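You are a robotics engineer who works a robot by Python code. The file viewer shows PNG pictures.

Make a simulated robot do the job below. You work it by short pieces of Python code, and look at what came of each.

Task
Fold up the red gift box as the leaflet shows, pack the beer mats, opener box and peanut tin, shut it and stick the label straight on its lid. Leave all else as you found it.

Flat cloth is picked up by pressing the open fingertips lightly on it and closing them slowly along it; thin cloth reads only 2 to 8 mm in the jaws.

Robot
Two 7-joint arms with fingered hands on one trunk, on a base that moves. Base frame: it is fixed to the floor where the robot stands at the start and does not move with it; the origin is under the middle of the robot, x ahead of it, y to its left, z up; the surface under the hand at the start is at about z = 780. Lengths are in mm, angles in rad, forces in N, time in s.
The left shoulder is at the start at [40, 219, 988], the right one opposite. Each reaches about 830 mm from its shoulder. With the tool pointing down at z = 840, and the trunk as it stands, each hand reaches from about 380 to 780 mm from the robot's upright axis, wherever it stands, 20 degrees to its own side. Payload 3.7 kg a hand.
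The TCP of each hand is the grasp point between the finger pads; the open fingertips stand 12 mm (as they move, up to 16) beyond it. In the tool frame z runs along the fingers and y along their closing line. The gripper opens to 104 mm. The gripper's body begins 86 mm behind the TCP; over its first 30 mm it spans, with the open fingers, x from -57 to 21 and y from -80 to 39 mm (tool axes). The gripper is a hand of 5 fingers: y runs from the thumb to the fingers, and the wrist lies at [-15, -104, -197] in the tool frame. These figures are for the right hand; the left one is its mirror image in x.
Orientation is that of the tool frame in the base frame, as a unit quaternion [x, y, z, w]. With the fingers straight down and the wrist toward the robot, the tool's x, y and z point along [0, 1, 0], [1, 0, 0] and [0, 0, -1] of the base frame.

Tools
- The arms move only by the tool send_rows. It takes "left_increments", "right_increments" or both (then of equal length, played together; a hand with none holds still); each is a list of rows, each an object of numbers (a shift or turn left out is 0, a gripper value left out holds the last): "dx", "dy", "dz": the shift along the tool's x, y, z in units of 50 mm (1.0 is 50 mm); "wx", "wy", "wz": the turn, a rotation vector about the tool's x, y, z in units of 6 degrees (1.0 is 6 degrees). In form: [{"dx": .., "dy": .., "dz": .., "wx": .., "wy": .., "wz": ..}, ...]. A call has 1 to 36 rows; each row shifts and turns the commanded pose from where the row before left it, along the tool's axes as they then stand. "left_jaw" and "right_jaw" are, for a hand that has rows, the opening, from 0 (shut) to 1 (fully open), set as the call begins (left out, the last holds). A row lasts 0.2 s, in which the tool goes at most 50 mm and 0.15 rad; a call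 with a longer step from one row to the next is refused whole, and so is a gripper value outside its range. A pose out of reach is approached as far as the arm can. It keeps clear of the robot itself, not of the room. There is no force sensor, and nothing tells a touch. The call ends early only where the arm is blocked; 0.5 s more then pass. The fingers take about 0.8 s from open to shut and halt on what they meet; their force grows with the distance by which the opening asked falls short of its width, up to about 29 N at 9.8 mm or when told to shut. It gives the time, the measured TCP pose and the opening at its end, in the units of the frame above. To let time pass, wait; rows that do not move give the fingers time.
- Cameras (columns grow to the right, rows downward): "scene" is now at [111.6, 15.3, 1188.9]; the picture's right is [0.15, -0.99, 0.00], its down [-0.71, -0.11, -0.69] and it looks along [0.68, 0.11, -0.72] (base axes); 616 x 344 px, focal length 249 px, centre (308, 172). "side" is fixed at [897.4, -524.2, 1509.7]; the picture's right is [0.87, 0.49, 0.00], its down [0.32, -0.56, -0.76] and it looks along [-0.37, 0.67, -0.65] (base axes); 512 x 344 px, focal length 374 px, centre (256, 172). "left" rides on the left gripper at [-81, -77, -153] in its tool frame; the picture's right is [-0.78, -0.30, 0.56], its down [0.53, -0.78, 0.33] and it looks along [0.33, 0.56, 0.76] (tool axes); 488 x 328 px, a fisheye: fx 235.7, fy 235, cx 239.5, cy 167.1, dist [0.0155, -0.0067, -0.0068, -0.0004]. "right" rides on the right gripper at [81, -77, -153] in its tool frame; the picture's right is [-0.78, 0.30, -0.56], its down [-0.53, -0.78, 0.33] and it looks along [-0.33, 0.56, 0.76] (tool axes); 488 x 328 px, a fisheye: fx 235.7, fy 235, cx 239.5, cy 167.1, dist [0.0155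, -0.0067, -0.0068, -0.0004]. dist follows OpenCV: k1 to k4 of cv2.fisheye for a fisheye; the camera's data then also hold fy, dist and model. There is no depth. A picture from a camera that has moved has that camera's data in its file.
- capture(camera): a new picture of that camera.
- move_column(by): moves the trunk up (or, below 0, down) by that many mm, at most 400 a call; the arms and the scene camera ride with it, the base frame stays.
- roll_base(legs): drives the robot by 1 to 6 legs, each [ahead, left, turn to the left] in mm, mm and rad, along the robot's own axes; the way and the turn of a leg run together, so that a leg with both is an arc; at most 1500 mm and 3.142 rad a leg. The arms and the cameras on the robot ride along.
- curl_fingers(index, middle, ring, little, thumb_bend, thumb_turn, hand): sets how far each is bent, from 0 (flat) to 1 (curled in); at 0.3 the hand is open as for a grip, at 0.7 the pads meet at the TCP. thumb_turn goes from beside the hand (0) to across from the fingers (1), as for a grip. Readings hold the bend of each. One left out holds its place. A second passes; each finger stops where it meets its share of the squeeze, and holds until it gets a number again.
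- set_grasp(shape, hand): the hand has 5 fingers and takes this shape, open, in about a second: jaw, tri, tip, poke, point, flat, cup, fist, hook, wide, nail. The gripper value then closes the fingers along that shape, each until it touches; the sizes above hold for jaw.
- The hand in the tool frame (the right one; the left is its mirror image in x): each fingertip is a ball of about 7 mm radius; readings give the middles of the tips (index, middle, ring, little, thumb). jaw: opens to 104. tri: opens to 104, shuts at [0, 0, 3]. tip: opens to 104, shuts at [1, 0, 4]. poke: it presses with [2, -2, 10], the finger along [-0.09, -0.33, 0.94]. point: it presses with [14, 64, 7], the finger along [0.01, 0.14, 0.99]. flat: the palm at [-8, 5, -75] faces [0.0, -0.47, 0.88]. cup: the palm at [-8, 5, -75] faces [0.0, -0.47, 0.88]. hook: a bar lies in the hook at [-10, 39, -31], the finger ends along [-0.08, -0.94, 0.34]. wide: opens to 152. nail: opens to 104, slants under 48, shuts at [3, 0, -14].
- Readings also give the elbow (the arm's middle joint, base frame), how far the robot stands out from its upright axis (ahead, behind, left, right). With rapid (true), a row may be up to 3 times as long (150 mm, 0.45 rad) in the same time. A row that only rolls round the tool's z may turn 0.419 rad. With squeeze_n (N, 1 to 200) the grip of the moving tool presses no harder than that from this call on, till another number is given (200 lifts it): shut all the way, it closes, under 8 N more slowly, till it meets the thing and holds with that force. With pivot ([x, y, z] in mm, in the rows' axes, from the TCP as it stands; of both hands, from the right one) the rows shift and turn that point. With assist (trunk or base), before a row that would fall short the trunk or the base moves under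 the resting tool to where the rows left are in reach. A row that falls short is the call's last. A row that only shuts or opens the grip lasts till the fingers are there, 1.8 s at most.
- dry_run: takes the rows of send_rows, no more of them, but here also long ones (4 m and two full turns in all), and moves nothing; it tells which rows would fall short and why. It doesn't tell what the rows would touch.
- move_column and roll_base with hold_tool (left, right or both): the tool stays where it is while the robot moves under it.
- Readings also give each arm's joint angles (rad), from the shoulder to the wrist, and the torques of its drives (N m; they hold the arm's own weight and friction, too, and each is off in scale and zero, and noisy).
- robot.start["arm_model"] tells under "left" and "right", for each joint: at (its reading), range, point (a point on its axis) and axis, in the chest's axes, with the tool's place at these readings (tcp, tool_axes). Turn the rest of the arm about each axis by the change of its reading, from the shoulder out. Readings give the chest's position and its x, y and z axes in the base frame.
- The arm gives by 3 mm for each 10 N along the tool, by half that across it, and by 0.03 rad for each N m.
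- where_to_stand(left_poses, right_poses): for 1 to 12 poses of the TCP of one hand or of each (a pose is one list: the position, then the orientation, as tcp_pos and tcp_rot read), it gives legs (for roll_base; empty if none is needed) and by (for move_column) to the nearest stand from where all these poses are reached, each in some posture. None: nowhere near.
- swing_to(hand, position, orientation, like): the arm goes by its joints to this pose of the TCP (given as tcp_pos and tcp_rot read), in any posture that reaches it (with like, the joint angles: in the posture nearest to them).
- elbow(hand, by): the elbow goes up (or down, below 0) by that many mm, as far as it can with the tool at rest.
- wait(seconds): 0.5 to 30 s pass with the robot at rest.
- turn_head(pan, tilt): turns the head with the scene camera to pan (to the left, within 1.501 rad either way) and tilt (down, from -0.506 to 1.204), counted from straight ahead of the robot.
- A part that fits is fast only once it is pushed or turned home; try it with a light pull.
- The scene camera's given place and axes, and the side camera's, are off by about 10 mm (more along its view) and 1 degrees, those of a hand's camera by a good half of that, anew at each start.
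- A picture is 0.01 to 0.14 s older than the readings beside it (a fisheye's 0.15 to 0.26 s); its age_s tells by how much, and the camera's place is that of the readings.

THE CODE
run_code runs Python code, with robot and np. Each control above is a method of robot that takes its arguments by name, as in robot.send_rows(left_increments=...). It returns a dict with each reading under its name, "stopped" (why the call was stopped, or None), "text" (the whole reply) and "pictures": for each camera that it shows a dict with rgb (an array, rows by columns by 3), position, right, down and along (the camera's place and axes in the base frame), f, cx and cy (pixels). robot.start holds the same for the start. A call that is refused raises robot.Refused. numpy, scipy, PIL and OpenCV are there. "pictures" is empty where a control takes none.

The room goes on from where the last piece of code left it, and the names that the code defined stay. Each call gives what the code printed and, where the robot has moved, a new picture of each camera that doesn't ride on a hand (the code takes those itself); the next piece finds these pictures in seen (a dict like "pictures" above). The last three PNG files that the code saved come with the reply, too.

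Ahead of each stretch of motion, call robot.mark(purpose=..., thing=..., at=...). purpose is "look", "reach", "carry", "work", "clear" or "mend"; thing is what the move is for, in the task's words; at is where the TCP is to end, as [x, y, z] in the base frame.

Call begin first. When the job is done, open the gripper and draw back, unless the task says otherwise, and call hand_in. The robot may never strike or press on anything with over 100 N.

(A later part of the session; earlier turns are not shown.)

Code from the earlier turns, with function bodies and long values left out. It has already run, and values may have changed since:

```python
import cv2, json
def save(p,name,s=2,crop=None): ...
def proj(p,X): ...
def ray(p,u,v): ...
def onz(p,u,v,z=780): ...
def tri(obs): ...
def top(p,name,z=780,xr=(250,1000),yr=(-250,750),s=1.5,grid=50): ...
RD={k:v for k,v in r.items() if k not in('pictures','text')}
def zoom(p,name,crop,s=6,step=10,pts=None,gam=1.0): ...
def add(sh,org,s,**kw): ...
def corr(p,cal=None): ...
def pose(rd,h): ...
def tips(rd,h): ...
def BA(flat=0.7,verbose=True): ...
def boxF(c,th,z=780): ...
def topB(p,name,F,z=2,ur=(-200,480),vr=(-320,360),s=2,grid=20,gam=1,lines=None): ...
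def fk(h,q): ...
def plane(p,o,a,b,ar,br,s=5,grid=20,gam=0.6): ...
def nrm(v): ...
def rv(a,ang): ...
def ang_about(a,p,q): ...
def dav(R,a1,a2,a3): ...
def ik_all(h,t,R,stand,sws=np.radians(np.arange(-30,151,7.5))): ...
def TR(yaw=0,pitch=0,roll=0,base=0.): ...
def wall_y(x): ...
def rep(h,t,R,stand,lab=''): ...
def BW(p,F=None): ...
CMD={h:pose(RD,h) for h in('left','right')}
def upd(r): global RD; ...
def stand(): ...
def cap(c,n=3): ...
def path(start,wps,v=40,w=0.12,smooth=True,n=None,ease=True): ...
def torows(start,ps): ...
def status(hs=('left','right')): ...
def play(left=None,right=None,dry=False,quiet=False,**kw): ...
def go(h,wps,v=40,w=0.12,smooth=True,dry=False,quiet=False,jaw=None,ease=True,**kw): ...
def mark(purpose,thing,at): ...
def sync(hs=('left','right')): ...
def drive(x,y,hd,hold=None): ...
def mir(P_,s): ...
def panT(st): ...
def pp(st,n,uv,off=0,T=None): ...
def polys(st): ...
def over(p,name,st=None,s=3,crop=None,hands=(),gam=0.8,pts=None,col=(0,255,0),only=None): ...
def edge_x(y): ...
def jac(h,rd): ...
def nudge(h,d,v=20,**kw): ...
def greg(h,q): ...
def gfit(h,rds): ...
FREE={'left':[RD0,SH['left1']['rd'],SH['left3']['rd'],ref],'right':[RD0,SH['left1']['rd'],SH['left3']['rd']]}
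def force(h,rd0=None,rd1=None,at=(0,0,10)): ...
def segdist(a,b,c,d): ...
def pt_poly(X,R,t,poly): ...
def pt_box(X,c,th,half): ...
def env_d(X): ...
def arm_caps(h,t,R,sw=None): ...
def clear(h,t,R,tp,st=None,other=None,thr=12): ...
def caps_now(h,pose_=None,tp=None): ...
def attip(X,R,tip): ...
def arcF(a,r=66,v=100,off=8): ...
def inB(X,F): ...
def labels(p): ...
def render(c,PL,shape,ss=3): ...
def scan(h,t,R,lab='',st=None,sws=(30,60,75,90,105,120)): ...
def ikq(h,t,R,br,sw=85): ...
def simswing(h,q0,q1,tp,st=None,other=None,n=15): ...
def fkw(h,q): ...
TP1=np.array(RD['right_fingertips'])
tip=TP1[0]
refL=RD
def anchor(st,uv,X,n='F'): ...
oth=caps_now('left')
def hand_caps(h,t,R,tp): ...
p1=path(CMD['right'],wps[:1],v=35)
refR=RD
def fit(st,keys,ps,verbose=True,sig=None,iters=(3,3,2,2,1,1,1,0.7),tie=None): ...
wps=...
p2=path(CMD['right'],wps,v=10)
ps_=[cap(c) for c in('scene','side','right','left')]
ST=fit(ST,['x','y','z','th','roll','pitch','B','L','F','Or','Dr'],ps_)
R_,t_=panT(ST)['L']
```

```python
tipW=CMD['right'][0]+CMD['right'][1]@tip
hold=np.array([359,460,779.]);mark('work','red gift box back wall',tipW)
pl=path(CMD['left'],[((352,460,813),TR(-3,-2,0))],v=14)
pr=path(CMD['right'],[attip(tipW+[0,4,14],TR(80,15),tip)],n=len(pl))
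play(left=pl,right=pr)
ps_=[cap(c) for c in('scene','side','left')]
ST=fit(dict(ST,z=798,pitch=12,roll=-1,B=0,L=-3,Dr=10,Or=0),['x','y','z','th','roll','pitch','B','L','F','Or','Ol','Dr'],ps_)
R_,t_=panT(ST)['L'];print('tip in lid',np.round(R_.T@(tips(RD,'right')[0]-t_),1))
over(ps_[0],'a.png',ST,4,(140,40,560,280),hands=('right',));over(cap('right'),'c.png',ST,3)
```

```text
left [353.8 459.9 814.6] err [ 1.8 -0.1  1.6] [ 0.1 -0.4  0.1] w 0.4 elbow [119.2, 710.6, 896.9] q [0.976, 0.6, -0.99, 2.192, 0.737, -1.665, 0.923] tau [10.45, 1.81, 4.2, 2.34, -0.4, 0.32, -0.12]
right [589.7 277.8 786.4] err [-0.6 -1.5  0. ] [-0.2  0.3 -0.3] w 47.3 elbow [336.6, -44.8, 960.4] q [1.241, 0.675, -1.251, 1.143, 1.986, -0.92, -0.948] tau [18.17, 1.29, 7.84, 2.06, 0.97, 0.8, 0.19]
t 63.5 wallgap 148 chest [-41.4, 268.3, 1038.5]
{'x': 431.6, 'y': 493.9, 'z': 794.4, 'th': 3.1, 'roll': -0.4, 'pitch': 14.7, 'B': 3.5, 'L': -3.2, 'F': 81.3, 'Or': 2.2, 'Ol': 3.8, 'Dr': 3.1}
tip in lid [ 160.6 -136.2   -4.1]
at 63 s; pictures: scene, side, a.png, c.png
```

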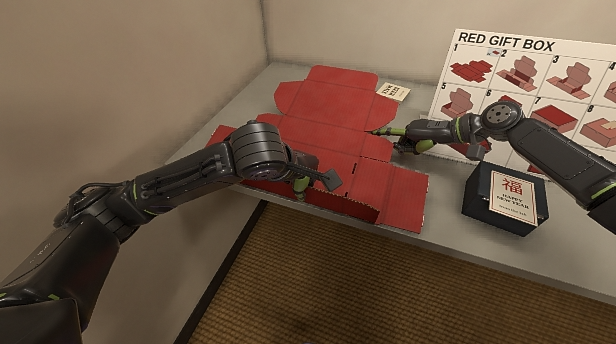

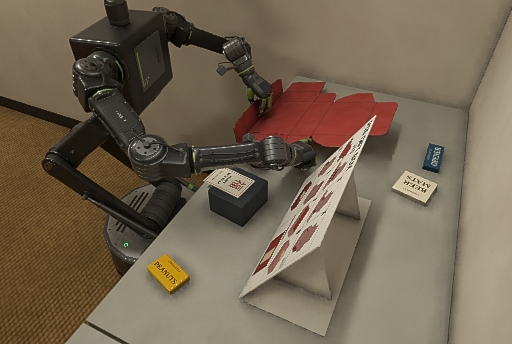

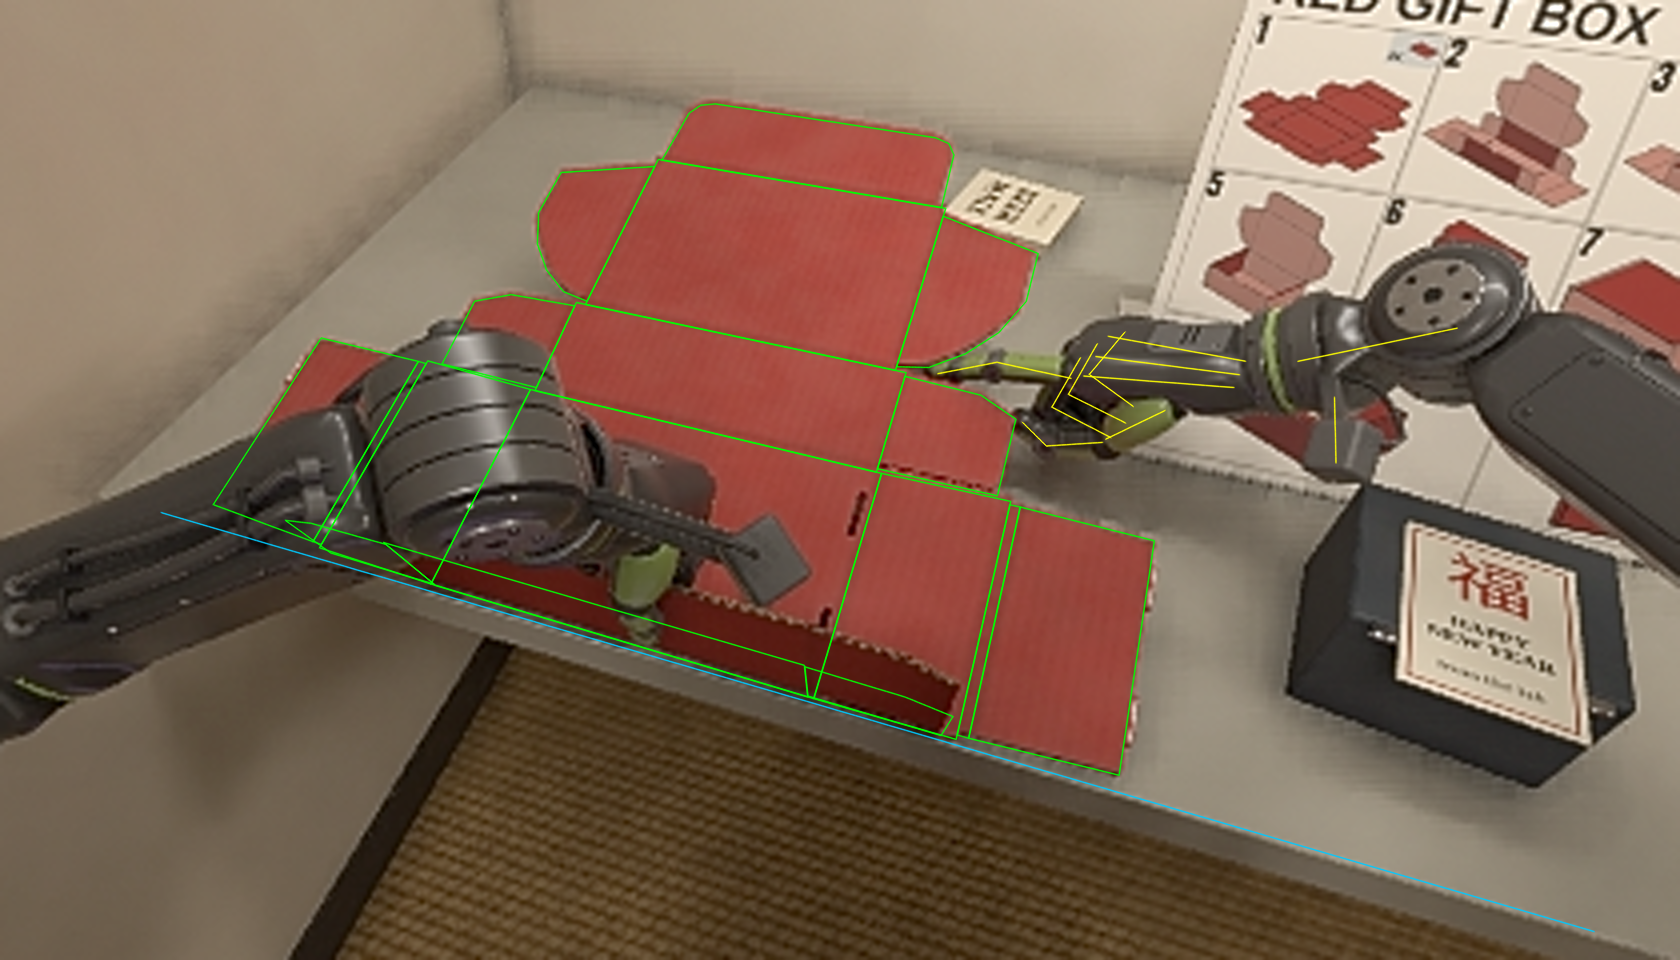

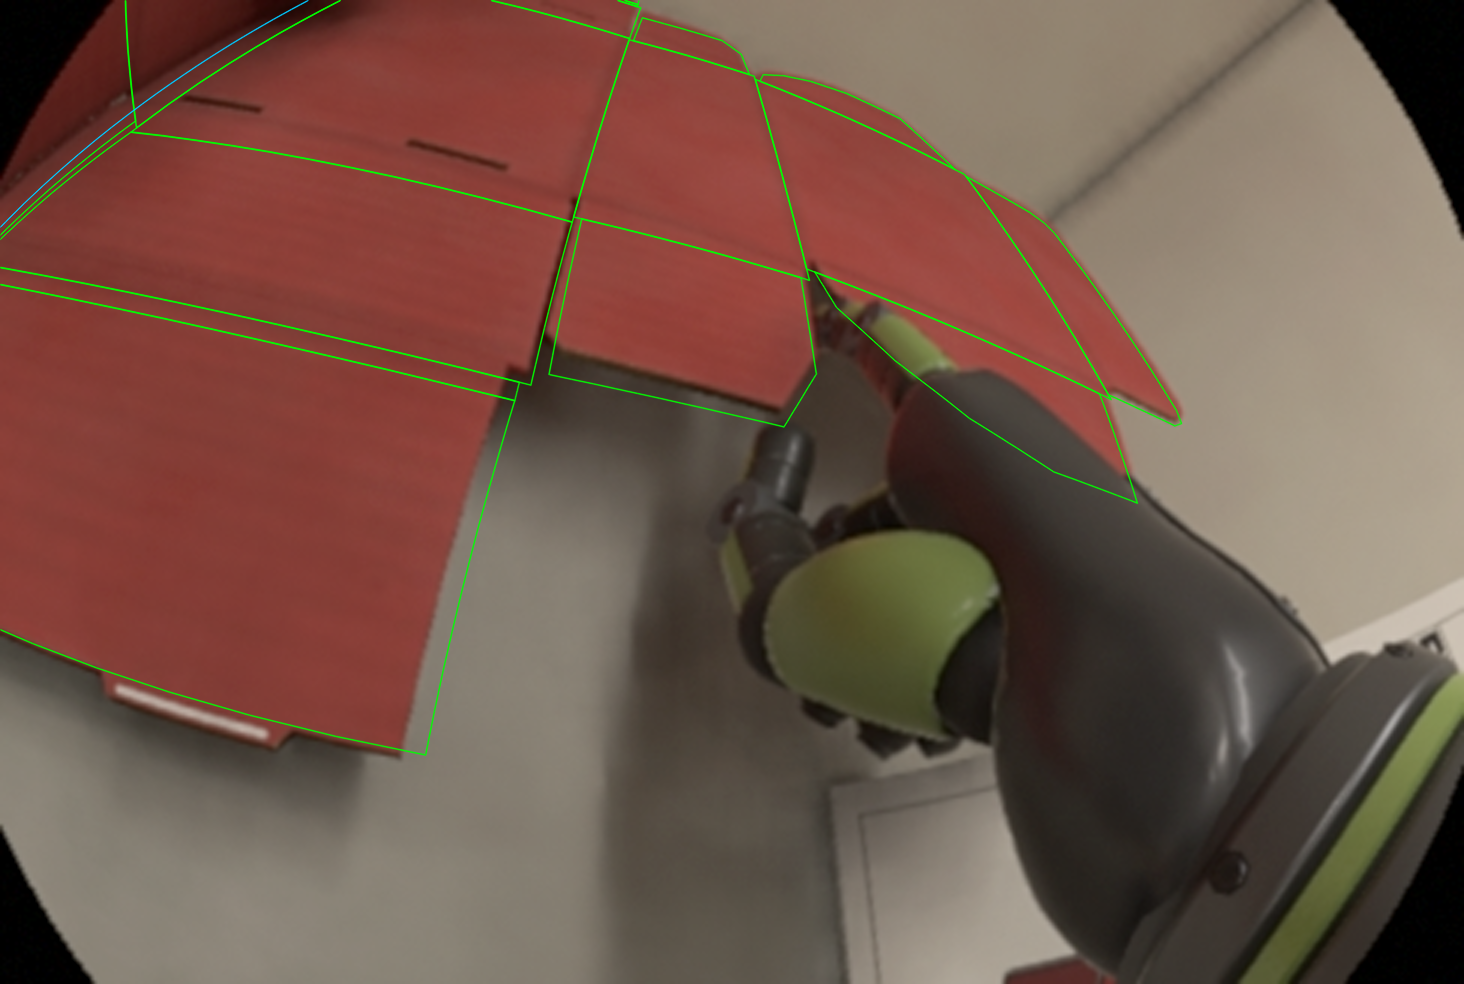

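```python
ps_.append(cap('right'))
ST=fit(dict(ST,z=800,F=93,B=0,Or=0,Ol=0),['x','y','z','th','roll','pitch','B','L','F','Dr'],ps_)
R_,t_=panT(ST)['L'];print('tip in lid',np.round(R_.T@(tips(RD,'right')[0]-t_),1))
nudge('left',[0,0,-7],v=7);print(force('left',refL))
wps=[attip(pp(ST,'L',(166,-120),-12),TR(82,17),tip),attip(pp(ST,'L',(176,-98),-15),TR(86,19),tip)]
p2=path(CMD['right'],wps,v=9)
for t,R in p2: print(np.round(t+R@tip),clear('right',t,R,TP1,ST,caps_now('left'),thr=22))
```

```text
{'x': 428.7, 'y': 493.4, 'z': 800.2, 'th': 2.8, 'roll': -0.3, 'pitch': 14.5, 'B': 0.4, 'L': -0.0, 'F': 95.0, 'Dr': -0.1}
tip in lid [ 162.7 -134.8   -5.7]
left [352.5 459.7 811.9] err [ 0.5 -0.3  5.9] [ 0.  -0.8  0.1] w 0.4 elbow [118.5, 713.2, 897.1] q [0.969, 0.602, -0.993, 2.19, 0.724, -1.653, 0.92] tau [7.8, 2.06, 1.59, 0.49, 0.19, 0.01, -0.17]
t 64.2 wallgap 145 chest [-41.7, 269.7, 1037.9]
[-1.1  1.2 10.6]
[594. 370. 834.] f0/Dr:-4 ft/eBr:4 f0/eBr:5 f0/B:11 p0/eBr:11 f0/L:15 p0/Dr:16
[596. 376. 832.] f0/Dr:-6 f0/eBr:7 ft/eBr:7 f0/B:9 p0/eBr:10 p0/Dr:10 f0/L:10
[598. 382. 831.] f0/Dr:-8 p0/Dr:5 f0/L:7 f0/eBr:9 ft/eBr:9 f0/B:9 p0/eBr:11
[600. 389. 831.] f0/Dr:-7 p0/Dr:0 f0/L:4 f0/B:10 ft/eBr:11 f0/eBr:11 p0/eBr:12
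[603. 395. 830.] f0/Dr:-8 p0/Dr:-2 f0/L:2 palm/Dr:6 f0/B:11 p2/Dr:11 p1/Dr:12
[606. 401. 831.] f0/Dr:-8 p0/Dr:-3 palm/Dr:-2 f0/L:-1 p2/Dr:4 p1/Dr:4 p3/Dr:10
[607. 404. 831.] f0/Dr:-7 palm/Dr:-6 p0/Dr:-3 f0/L:-2 p2/Dr:0 p1/Dr:1 p3/Dr:7
at 64 s; pictures: scene, side
```

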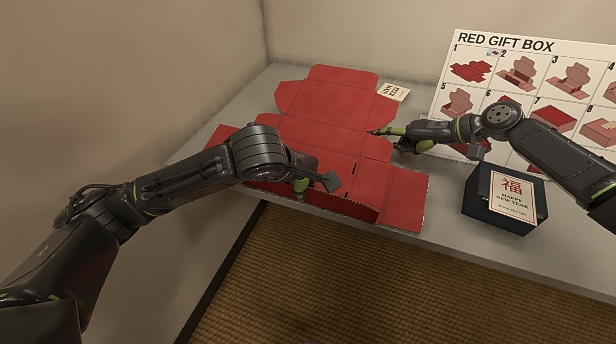

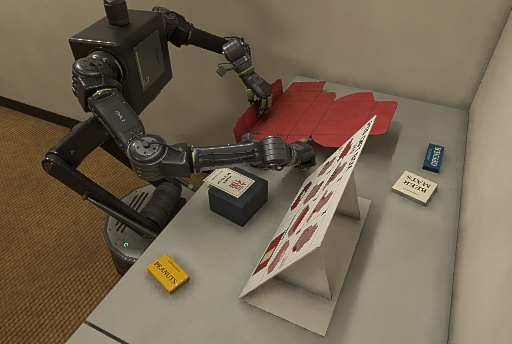

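```python
wps=[attip(pp(ST,'L',(165,-122),-12),TR(81,17),tip),attip(pp(ST,'L',(171,-105),-15),TR(82,20),tip)]
p2=path(CMD['right'],wps,v=8)
print(clear('right',*p2[-1],TP1,ST,caps_now('left'),thr=22))
play(right=p2)
ps_=[cap(c) for c in('scene','side','left','right')]
ST=fit(ST,['x','y','z','th','roll','pitch','B','L','Dr'],ps_)
R_,t_=panT(ST)['L'];print('tip in lid',np.round(R_.T@(tips(RD,'right')[0]-t_),1))
over(ps_[0],'a.png',ST,4,(140,40,560,280),hands=('right',));over(ps_[3],'c.png',ST,3)
```

```text
f0/Dr:-7 p0/Dr:-3 f0/L:2 palm/Dr:8 p0/eBr:10 pt/eBr:10 f0/B:11
right [603.3 314.  772.8] err [-0.2  0.5 -0.5] [ 0.1 -0.2 -0.1] w 44.7 elbow [343.3, -7.7, 939.0] q [1.185, 0.55, -1.173, 0.972, 2.053, -0.927, -1.124] tau [18.82, 1.16, 6.7, 2.77, 0.96, 0.59, 0.22]
t 65.9 wallgap 145 chest [-42.3, 270.1, 1038.4]
{'x': 426.9, 'y': 499.3, 'z': 798.7, 'th': 7.6, 'roll': -0.4, 'pitch': 12.1, 'B': 0.7, 'L': 0.3, 'Dr': -20.7}
tip in lid [ 164.9 -125.9  -11. ]
at 66 s; pictures: scene, side, a.png, c.png
```

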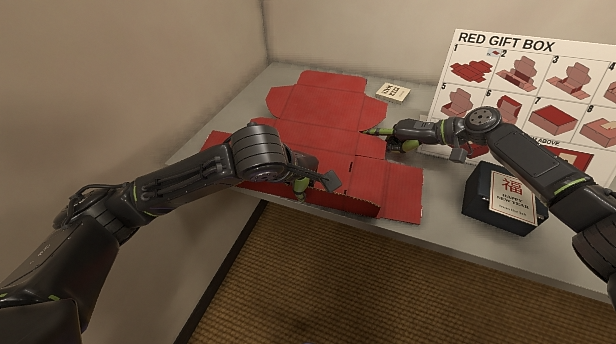

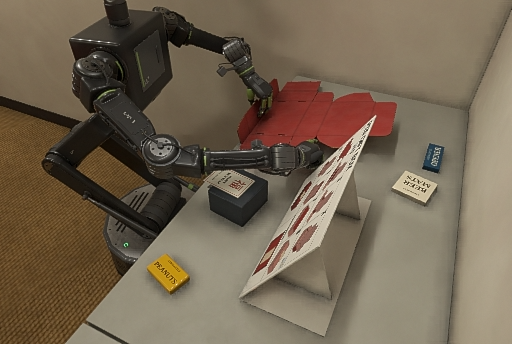

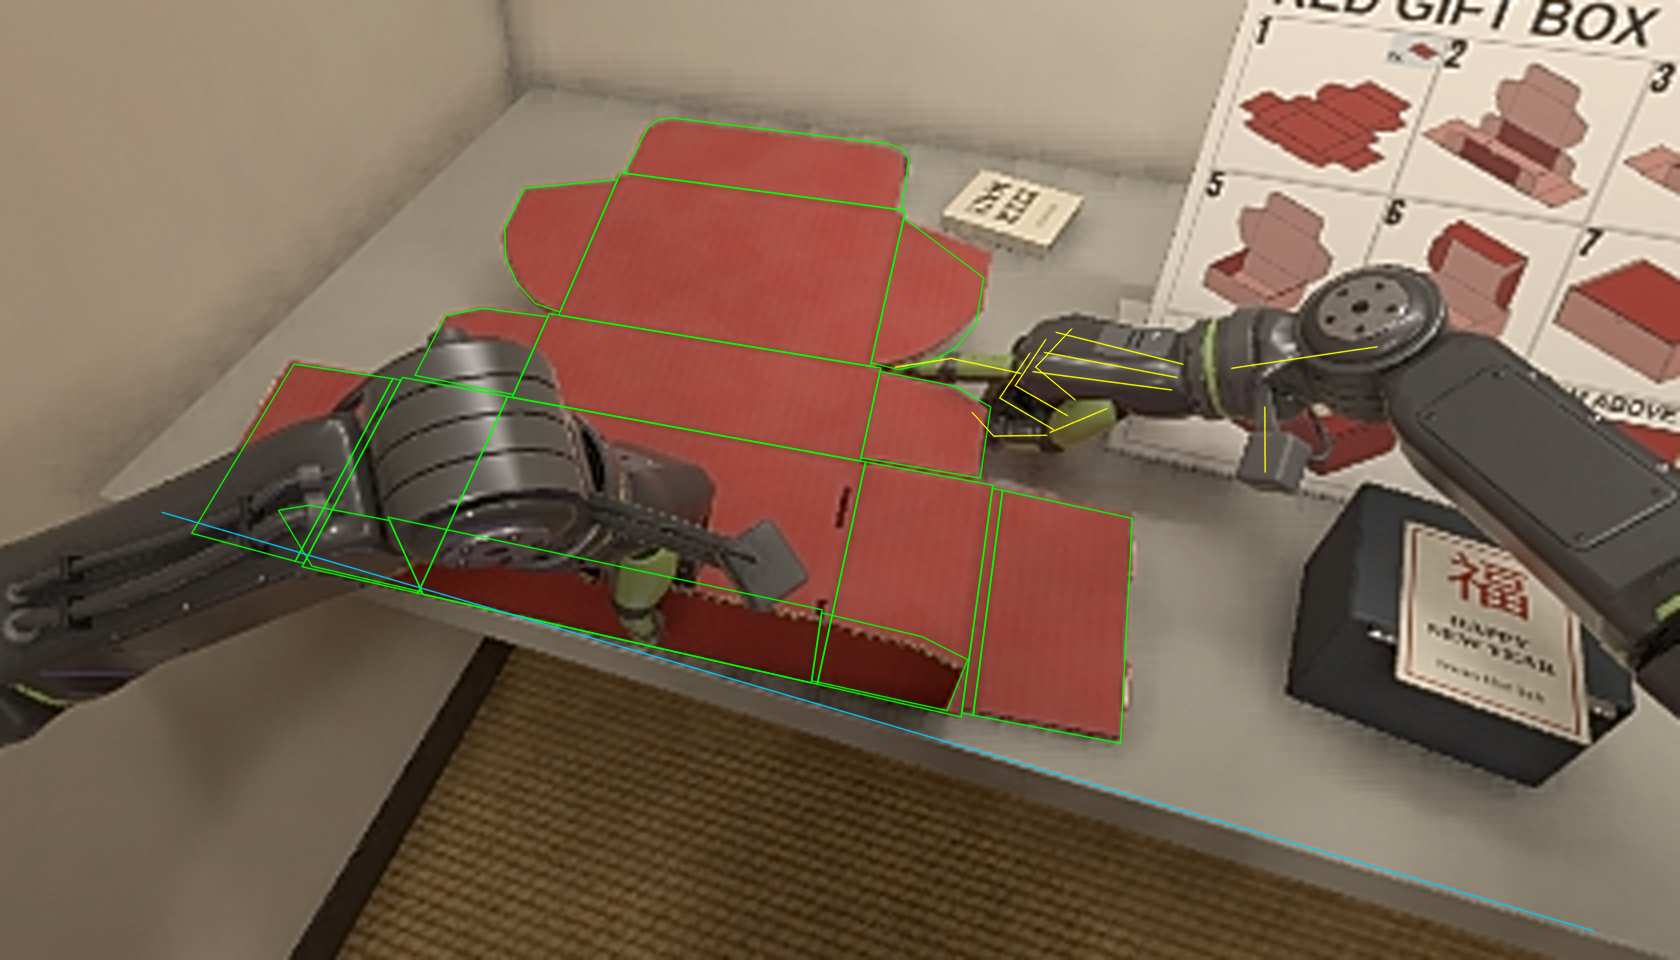

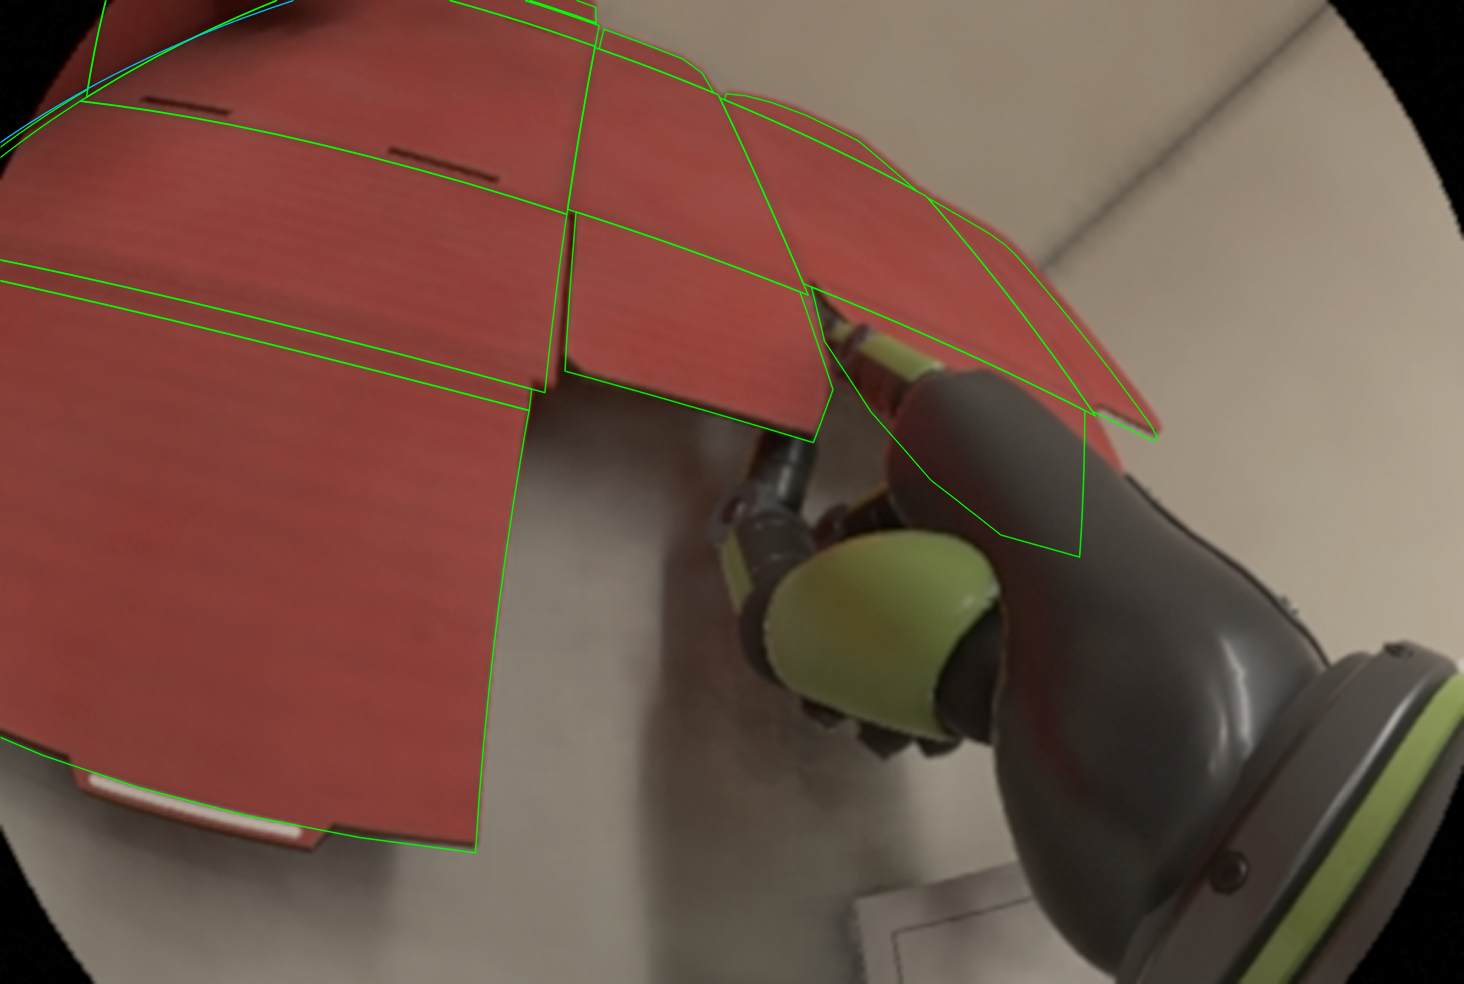

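```python
TH1=np.radians(7.6);tipW=CMD['right'][0]+CMD['right'][1]@tip
RLh=TR(5,3,0)
mark('work','red gift box back wall',tipW)
pl=path(CMD['left'],[((353,460,814),TR(0,0,0))],n=2)+path((np.array([353,460,814.]),TR(0,0,0)),[((358,461,806),TR(4,3,0)),((360,461,780),RLh)],n=8)
pr=[CMD['right']]*3+path(CMD['right'],[attip(tipW+[-9,2,5],TR(88,21),tip)],n=7)
play(left=pl[:2],right=pr[:2],left_jaw=1.0,squeeze_n=200,quiet=True)
play(left=pl[2:],right=pr[2:]);print(force('left',refL,at=(0,58,10)),force('right',refR,at=tip),RD['left_fingertips'])
ps_=[cap(c) for c in('scene','side','left','right')]
ST=fit(dict(ST,z=781.5,pitch=0,roll=0,B=40,L=3,Dr=8,eBr=5,F=84),['x','y','th','pitch','B','L','F','eBr'],ps_)
R_,t_=panT(ST)['L'];print('tip in lid',np.round(R_.T@(tips(RD,'right')[0]-t_),1))
over(ps_[0],'a.png',ST,4,(140,0,560,280),hands=('right',));over(ps_[2],'b.png',ST,3);over(ps_[3],'c.png',ST,3)
```

```text
left [362.  460.8 789.4] err [ 2.  -0.2  9.4] [ 0.3 -2.2  0. ] w 98.4 elbow [104.7, 706.3, 874.3] q [0.887, 0.593, -1.058, 2.217, 0.471, -1.634, 1.059] tau [5.59, 2.96, 0.19, -0.73, 0.69, -0.42, -0.03]
right [601.4 317.7 775.8] err [-1.8  0.6 -1.1] [-0.3  0.  -0.1] w 46.2 elbow [350.4, 15.7, 943.2] q [1.208, 0.471, -1.133, 0.806, 2.101, -1.073, -1.276] tau [18.92, 0.56, 6.35, 2.58, 1.06, 0.2, 0.13]
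t 69.7 wallgap 151 chest [-43.6, 269.2, 1038.5]
[-5.   0.6 14.4] [ 0.3 -0.  -0.6] [[-5.5, 57.0, 2.6], [10.9, 58.9, 3.5], [27.3, 60.0, 0.4], [43.1, 57.7, -18.6], [0.1, -59.9, 1.2]]
{'x': 428.4, 'y': 513.2, 'th': 13.3, 'pitch': 0.6, 'B': -4.7, 'L': 5.5, 'F': 83.9, 'eBr': 0.6}
tip in lid [ 134.8 -148.6   56.5]
at 70 s; pictures: scene, side, a.png, b.png, c.png
```

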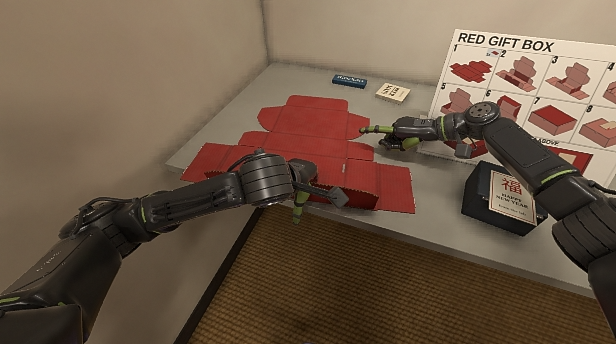

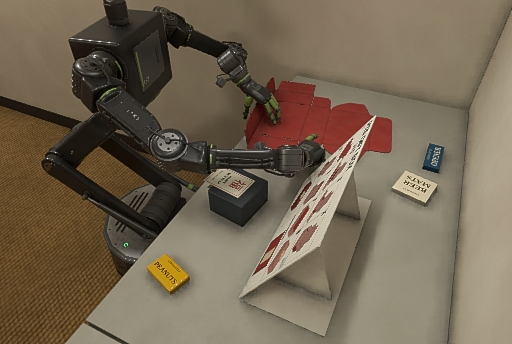

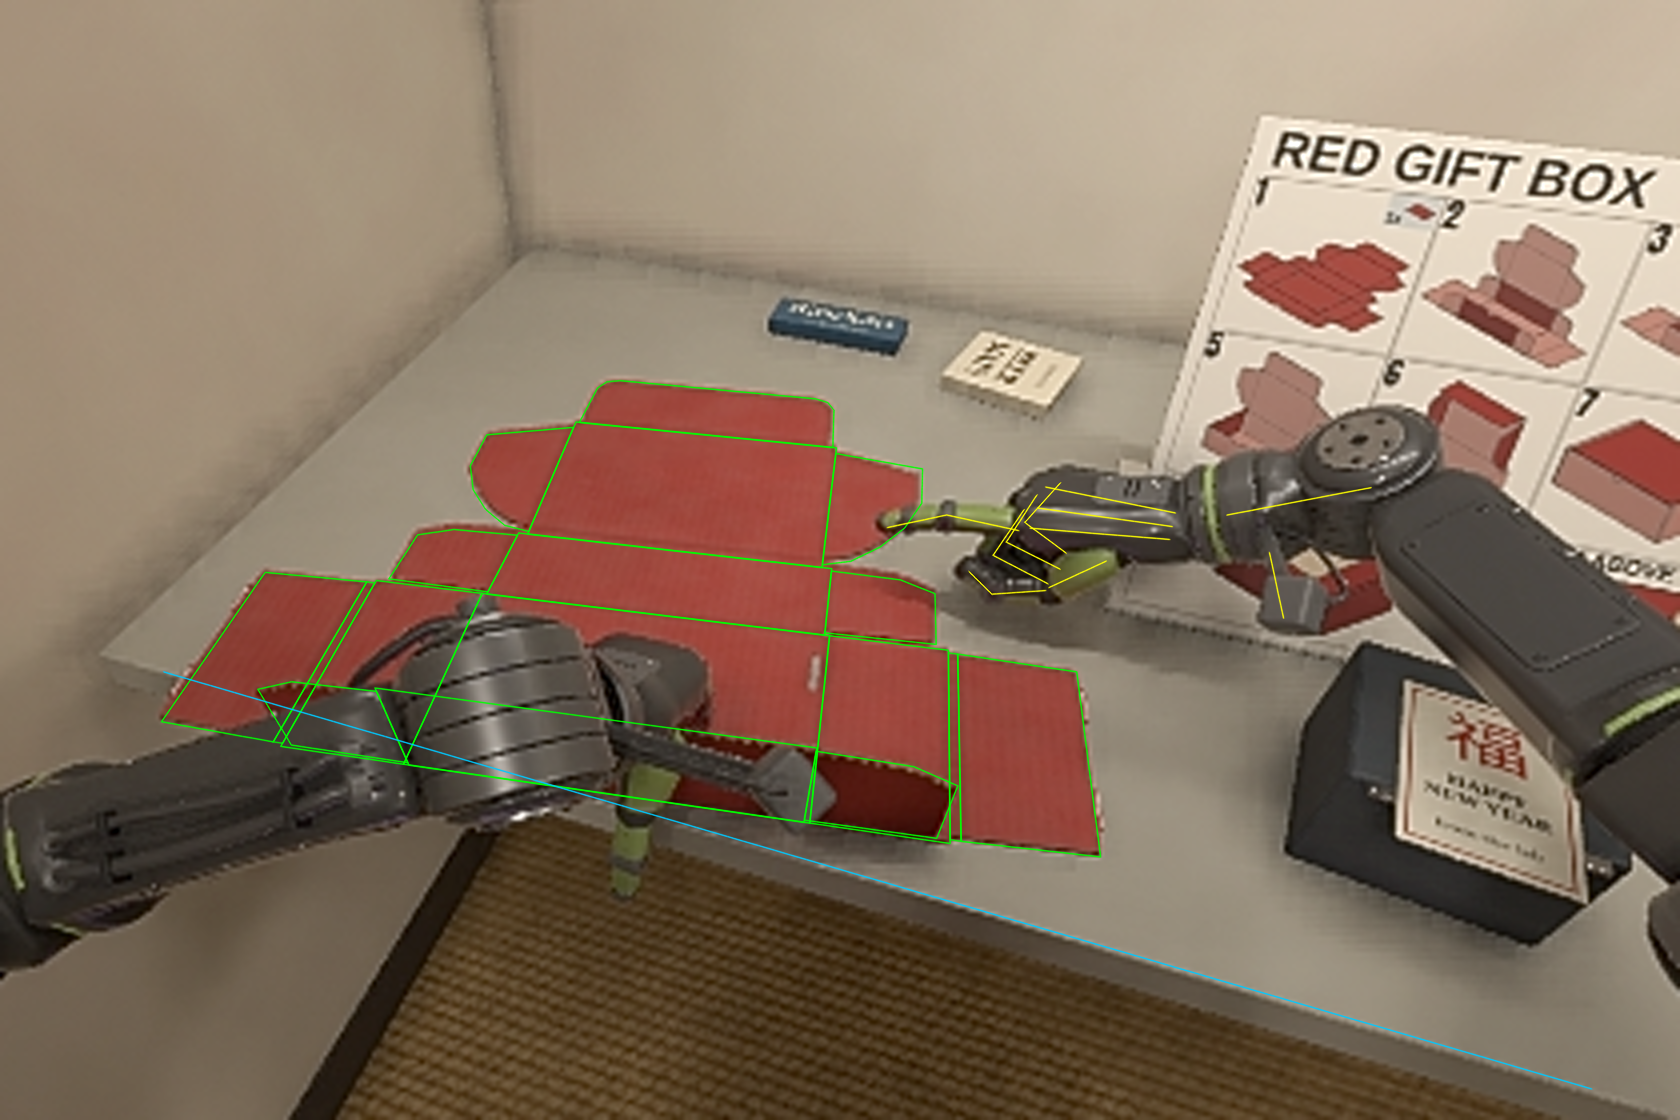

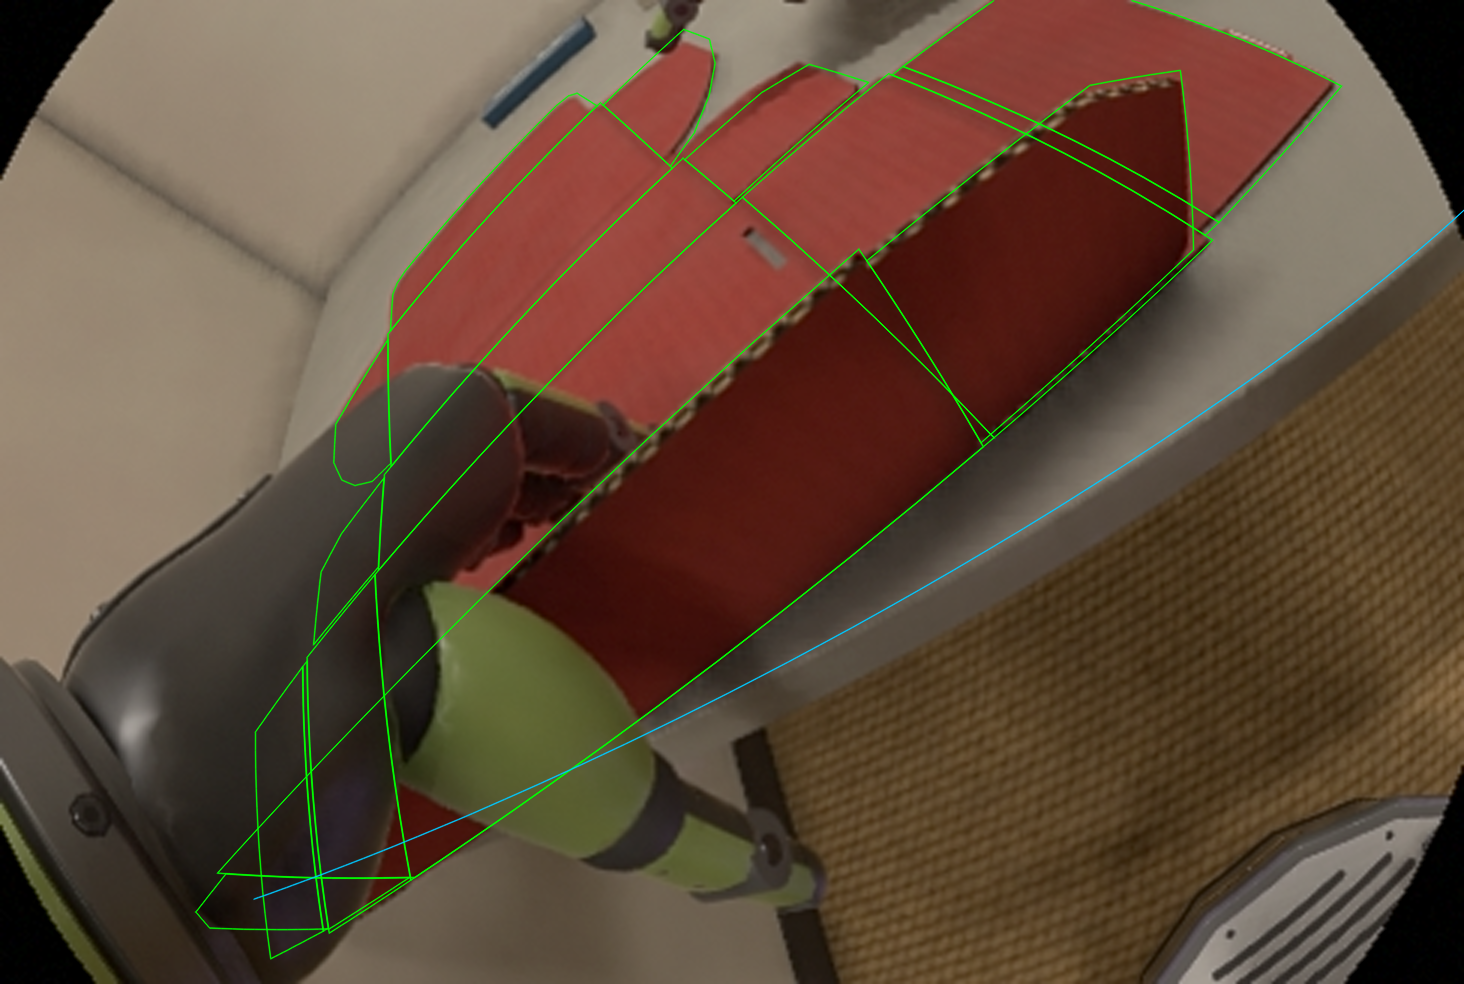

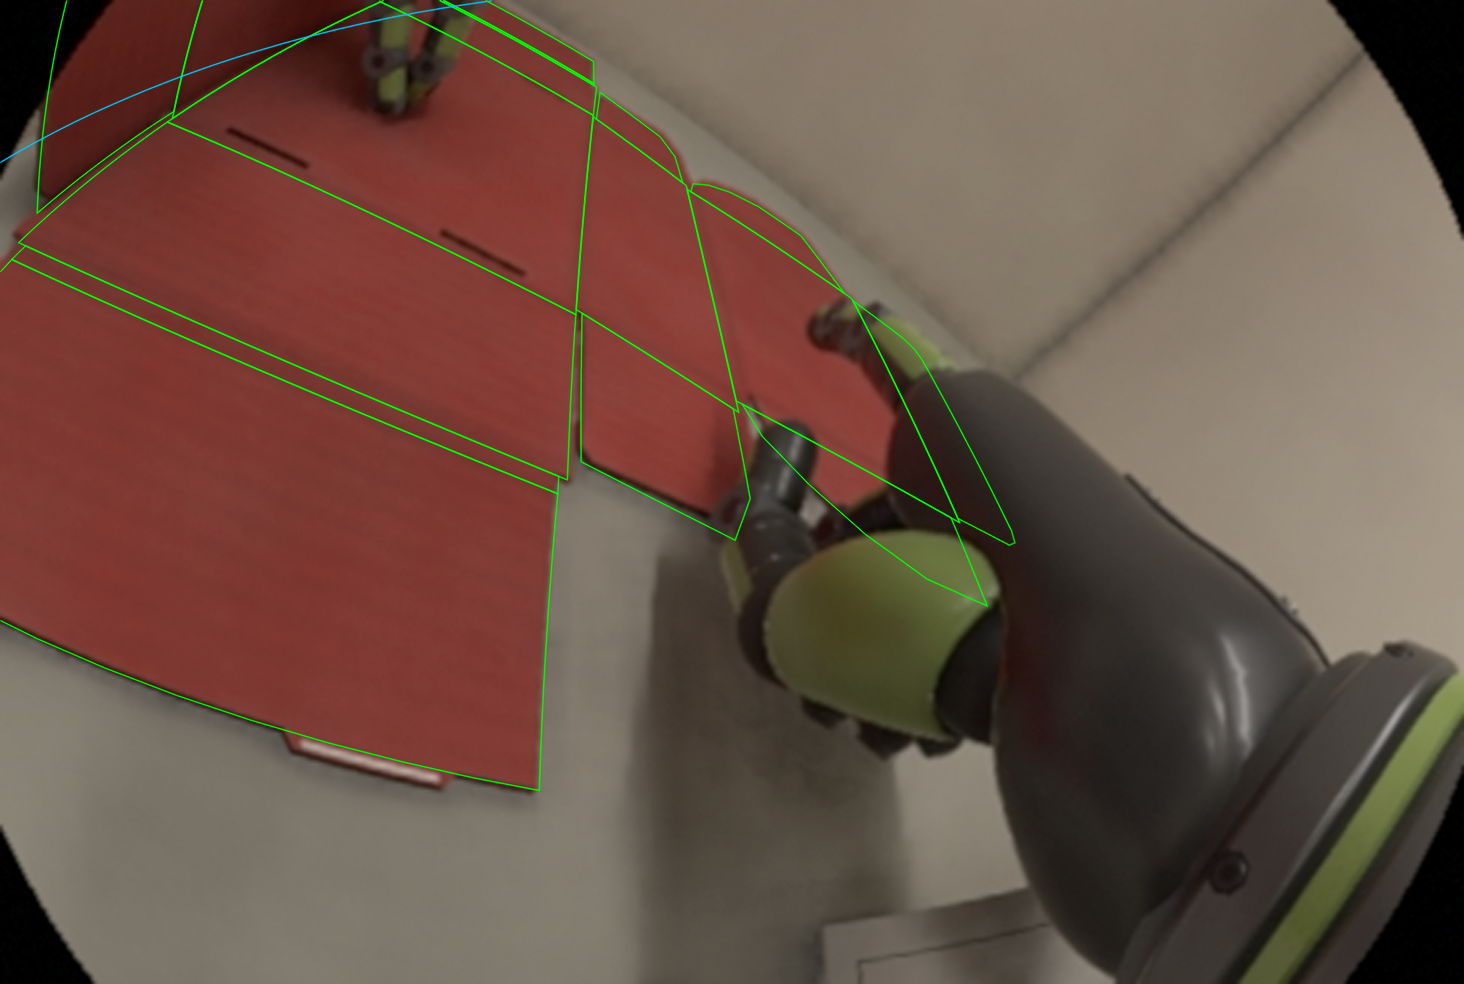

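```python
ST=fit(dict(ST,B=0,L=0,Dr=0,eBr=0,pitch=0,roll=0,z=781.5),['x','y','th'],ps_)
FB=boxF((ST['x'],ST['y']),np.radians(ST['th']),781.5)
pin=BW([-79,-32,30]);mark('mend','red gift box',pin)
pl=path(CMD['left'],[(CMD['left'][0]+[0,0,18],RLh),(pin,TR(ST['th']-2,0,0))],n=8)
pr=path(CMD['right'],[(CMD['right'][0]+[-8,-8,60],TR(75,15)),((630,325,945),TR(40,3))],n=8)
for a,b in zip(pl,pr): print(np.round(b[0]),clear('right',*b,TP1,ST,caps_now('left',a),thr=22))
play(left=pl[:3],right=pr[:3],quiet=True)
play(left=pl[3:],right=pr[3:],left_jaw=0.3)
upd(robot.set_grasp(shape='hook',hand='right'));print(RD['right_fingertips'],RD['right_bend'],RD['right_width'])
```

```text
{'x': 428.2, 'y': 513.0, 'th': 13.3}
[600. 314. 793.] 
[596. 310. 824.] 
[596. 309. 851.] 
[598. 310. 876.] 
[603. 312. 898.] 
[612. 315. 919.] 
[623. 321. 937.] 
[630. 325. 945.] 
left [359.7 462.8 811.6] err [ 1.  -0.8  0.1] [ 0.  -0.2 -0.2] w 33.2 elbow [131.5, 694.3, 884.6] q [0.962, 0.524, -1.0, 2.187, 0.585, -1.824, 1.124] tau [11.31, 1.65, 4.3, 2.31, -0.75, 0.35, -0.05]
right [629.4 325.3 943.6] err [-0.6  0.3 -1.4] [ 0.1  0.1 -0.2] w 46.2 elbow [360.3, 18.3, 1087.8] q [1.752, 0.475, -1.55, 1.134, 1.501, -1.054, 0.269] tau [18.54, -0.29, 6.96, -0.21, -0.21, 0.87, 0.17]
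t 73.0 wallgap 165 chest [-40.3, 270.9, 1036.0]
[[7.6, 32.2, -17.6], [-9.6, 38.7, -9.3], [-27.9, 34.0, -13.7], [-46.8, 25.7, -28.1], [47.8, 49.6, -42.7]] [0.59, 0.51, 0.54, 0.61, 0.76, 0.15] 40.2
at 75 s; pictures: scene, side
```

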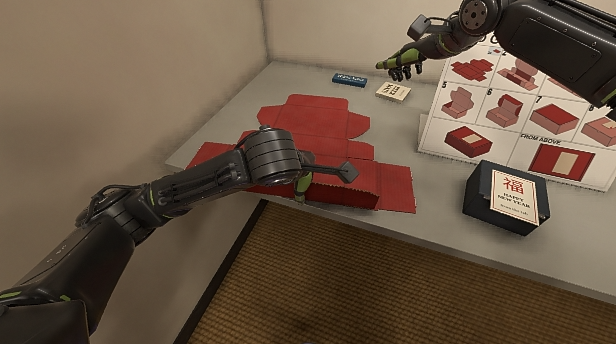

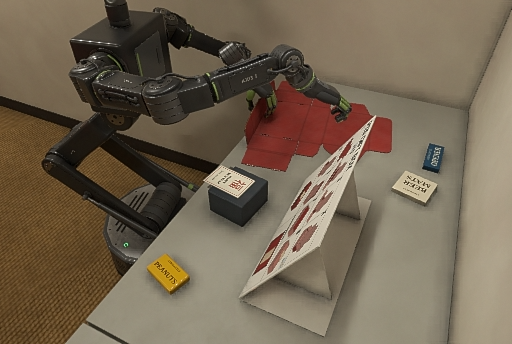

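```python
upd(robot.curl_fingers(hand='right',thumb_bend=0.3,thumb_turn=0.15))
play(left=[CMD['left']],left_jaw=0.0,squeeze_n=28,quiet=True)
pinT=np.array([350,462,897.]);mark('carry','red gift box',pinT)
go('left',[((353,462,835),TR(3,-2,-3)),(pinT,TR(-6,-3,-11))],v=14,w=0.05)
print(RD['right_fingertips'],RD['right_bend'],RD['left_fingertips'])
ps_=[cap(c) for c in('scene','side','left','right')]
ST=fit(dict(ST,x=424,y=488,z=846,th=0,roll=-7.5,pitch=-10,B=2,L=1,F=84),['x','y','z','th','roll','pitch','B','L','F'],ps_)
print([np.round(pp(ST,'Dr',q),1) for q in[(295,-110),(289,-127),(272,-179)]])
over(ps_[0],'a.png',ST,4,(140,0,560,280),hands=('right',));over(ps_[1],'b.png',ST,7,(230,40,430,200),hands=('right',));over(ps_[3],'c.png',ST,3,hands=('right',))
```

```text
left [351.9 462.1 897.9] err [1.9 0.1 0.9] [-0.1 -0.1 -0.1] w 0.1 elbow [128.0, 719.1, 918.7] q [1.066, 0.609, -0.735, 2.135, 1.087, -1.696, 0.855] tau [12.63, 1.36, 4.58, 1.05, -0.38, 0.57, -0.06]
t 80.2 wallgap 140 chest [-40.3, 271.1, 1036.1]
[[7.6, 32.2, -17.6], [-9.8, 36.2, -9.9], [-27.4, 31.0, -14.9], [-45.7, 21.8, -29.3], [103.4, -37.7, -60.5]] [0.6, 0.52, 0.58, 0.67, 0.34, 0.14] [[-4.7, 8.0, 3.9], [12.4, 0.7, 2.4], [27.3, -2.7, -0.6], [41.9, 2.3, -12.3], [-2.4, -6.1, 1.4]]
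{'x': 415.1, 'y': 506.7, 'z': 849.6, 'th': 12.8, 'roll': -5.9, 'pitch': -11.4, 'B': 0.3, 'L': 3.3, 'F': 84.2}
[array([724.8, 465.6, 811.3]), array([723.1, 447.9, 813.9]), array([719.1, 393.8, 821.5])]
at 80 s; pictures: scene, side, a.png, b.png, c.png
```

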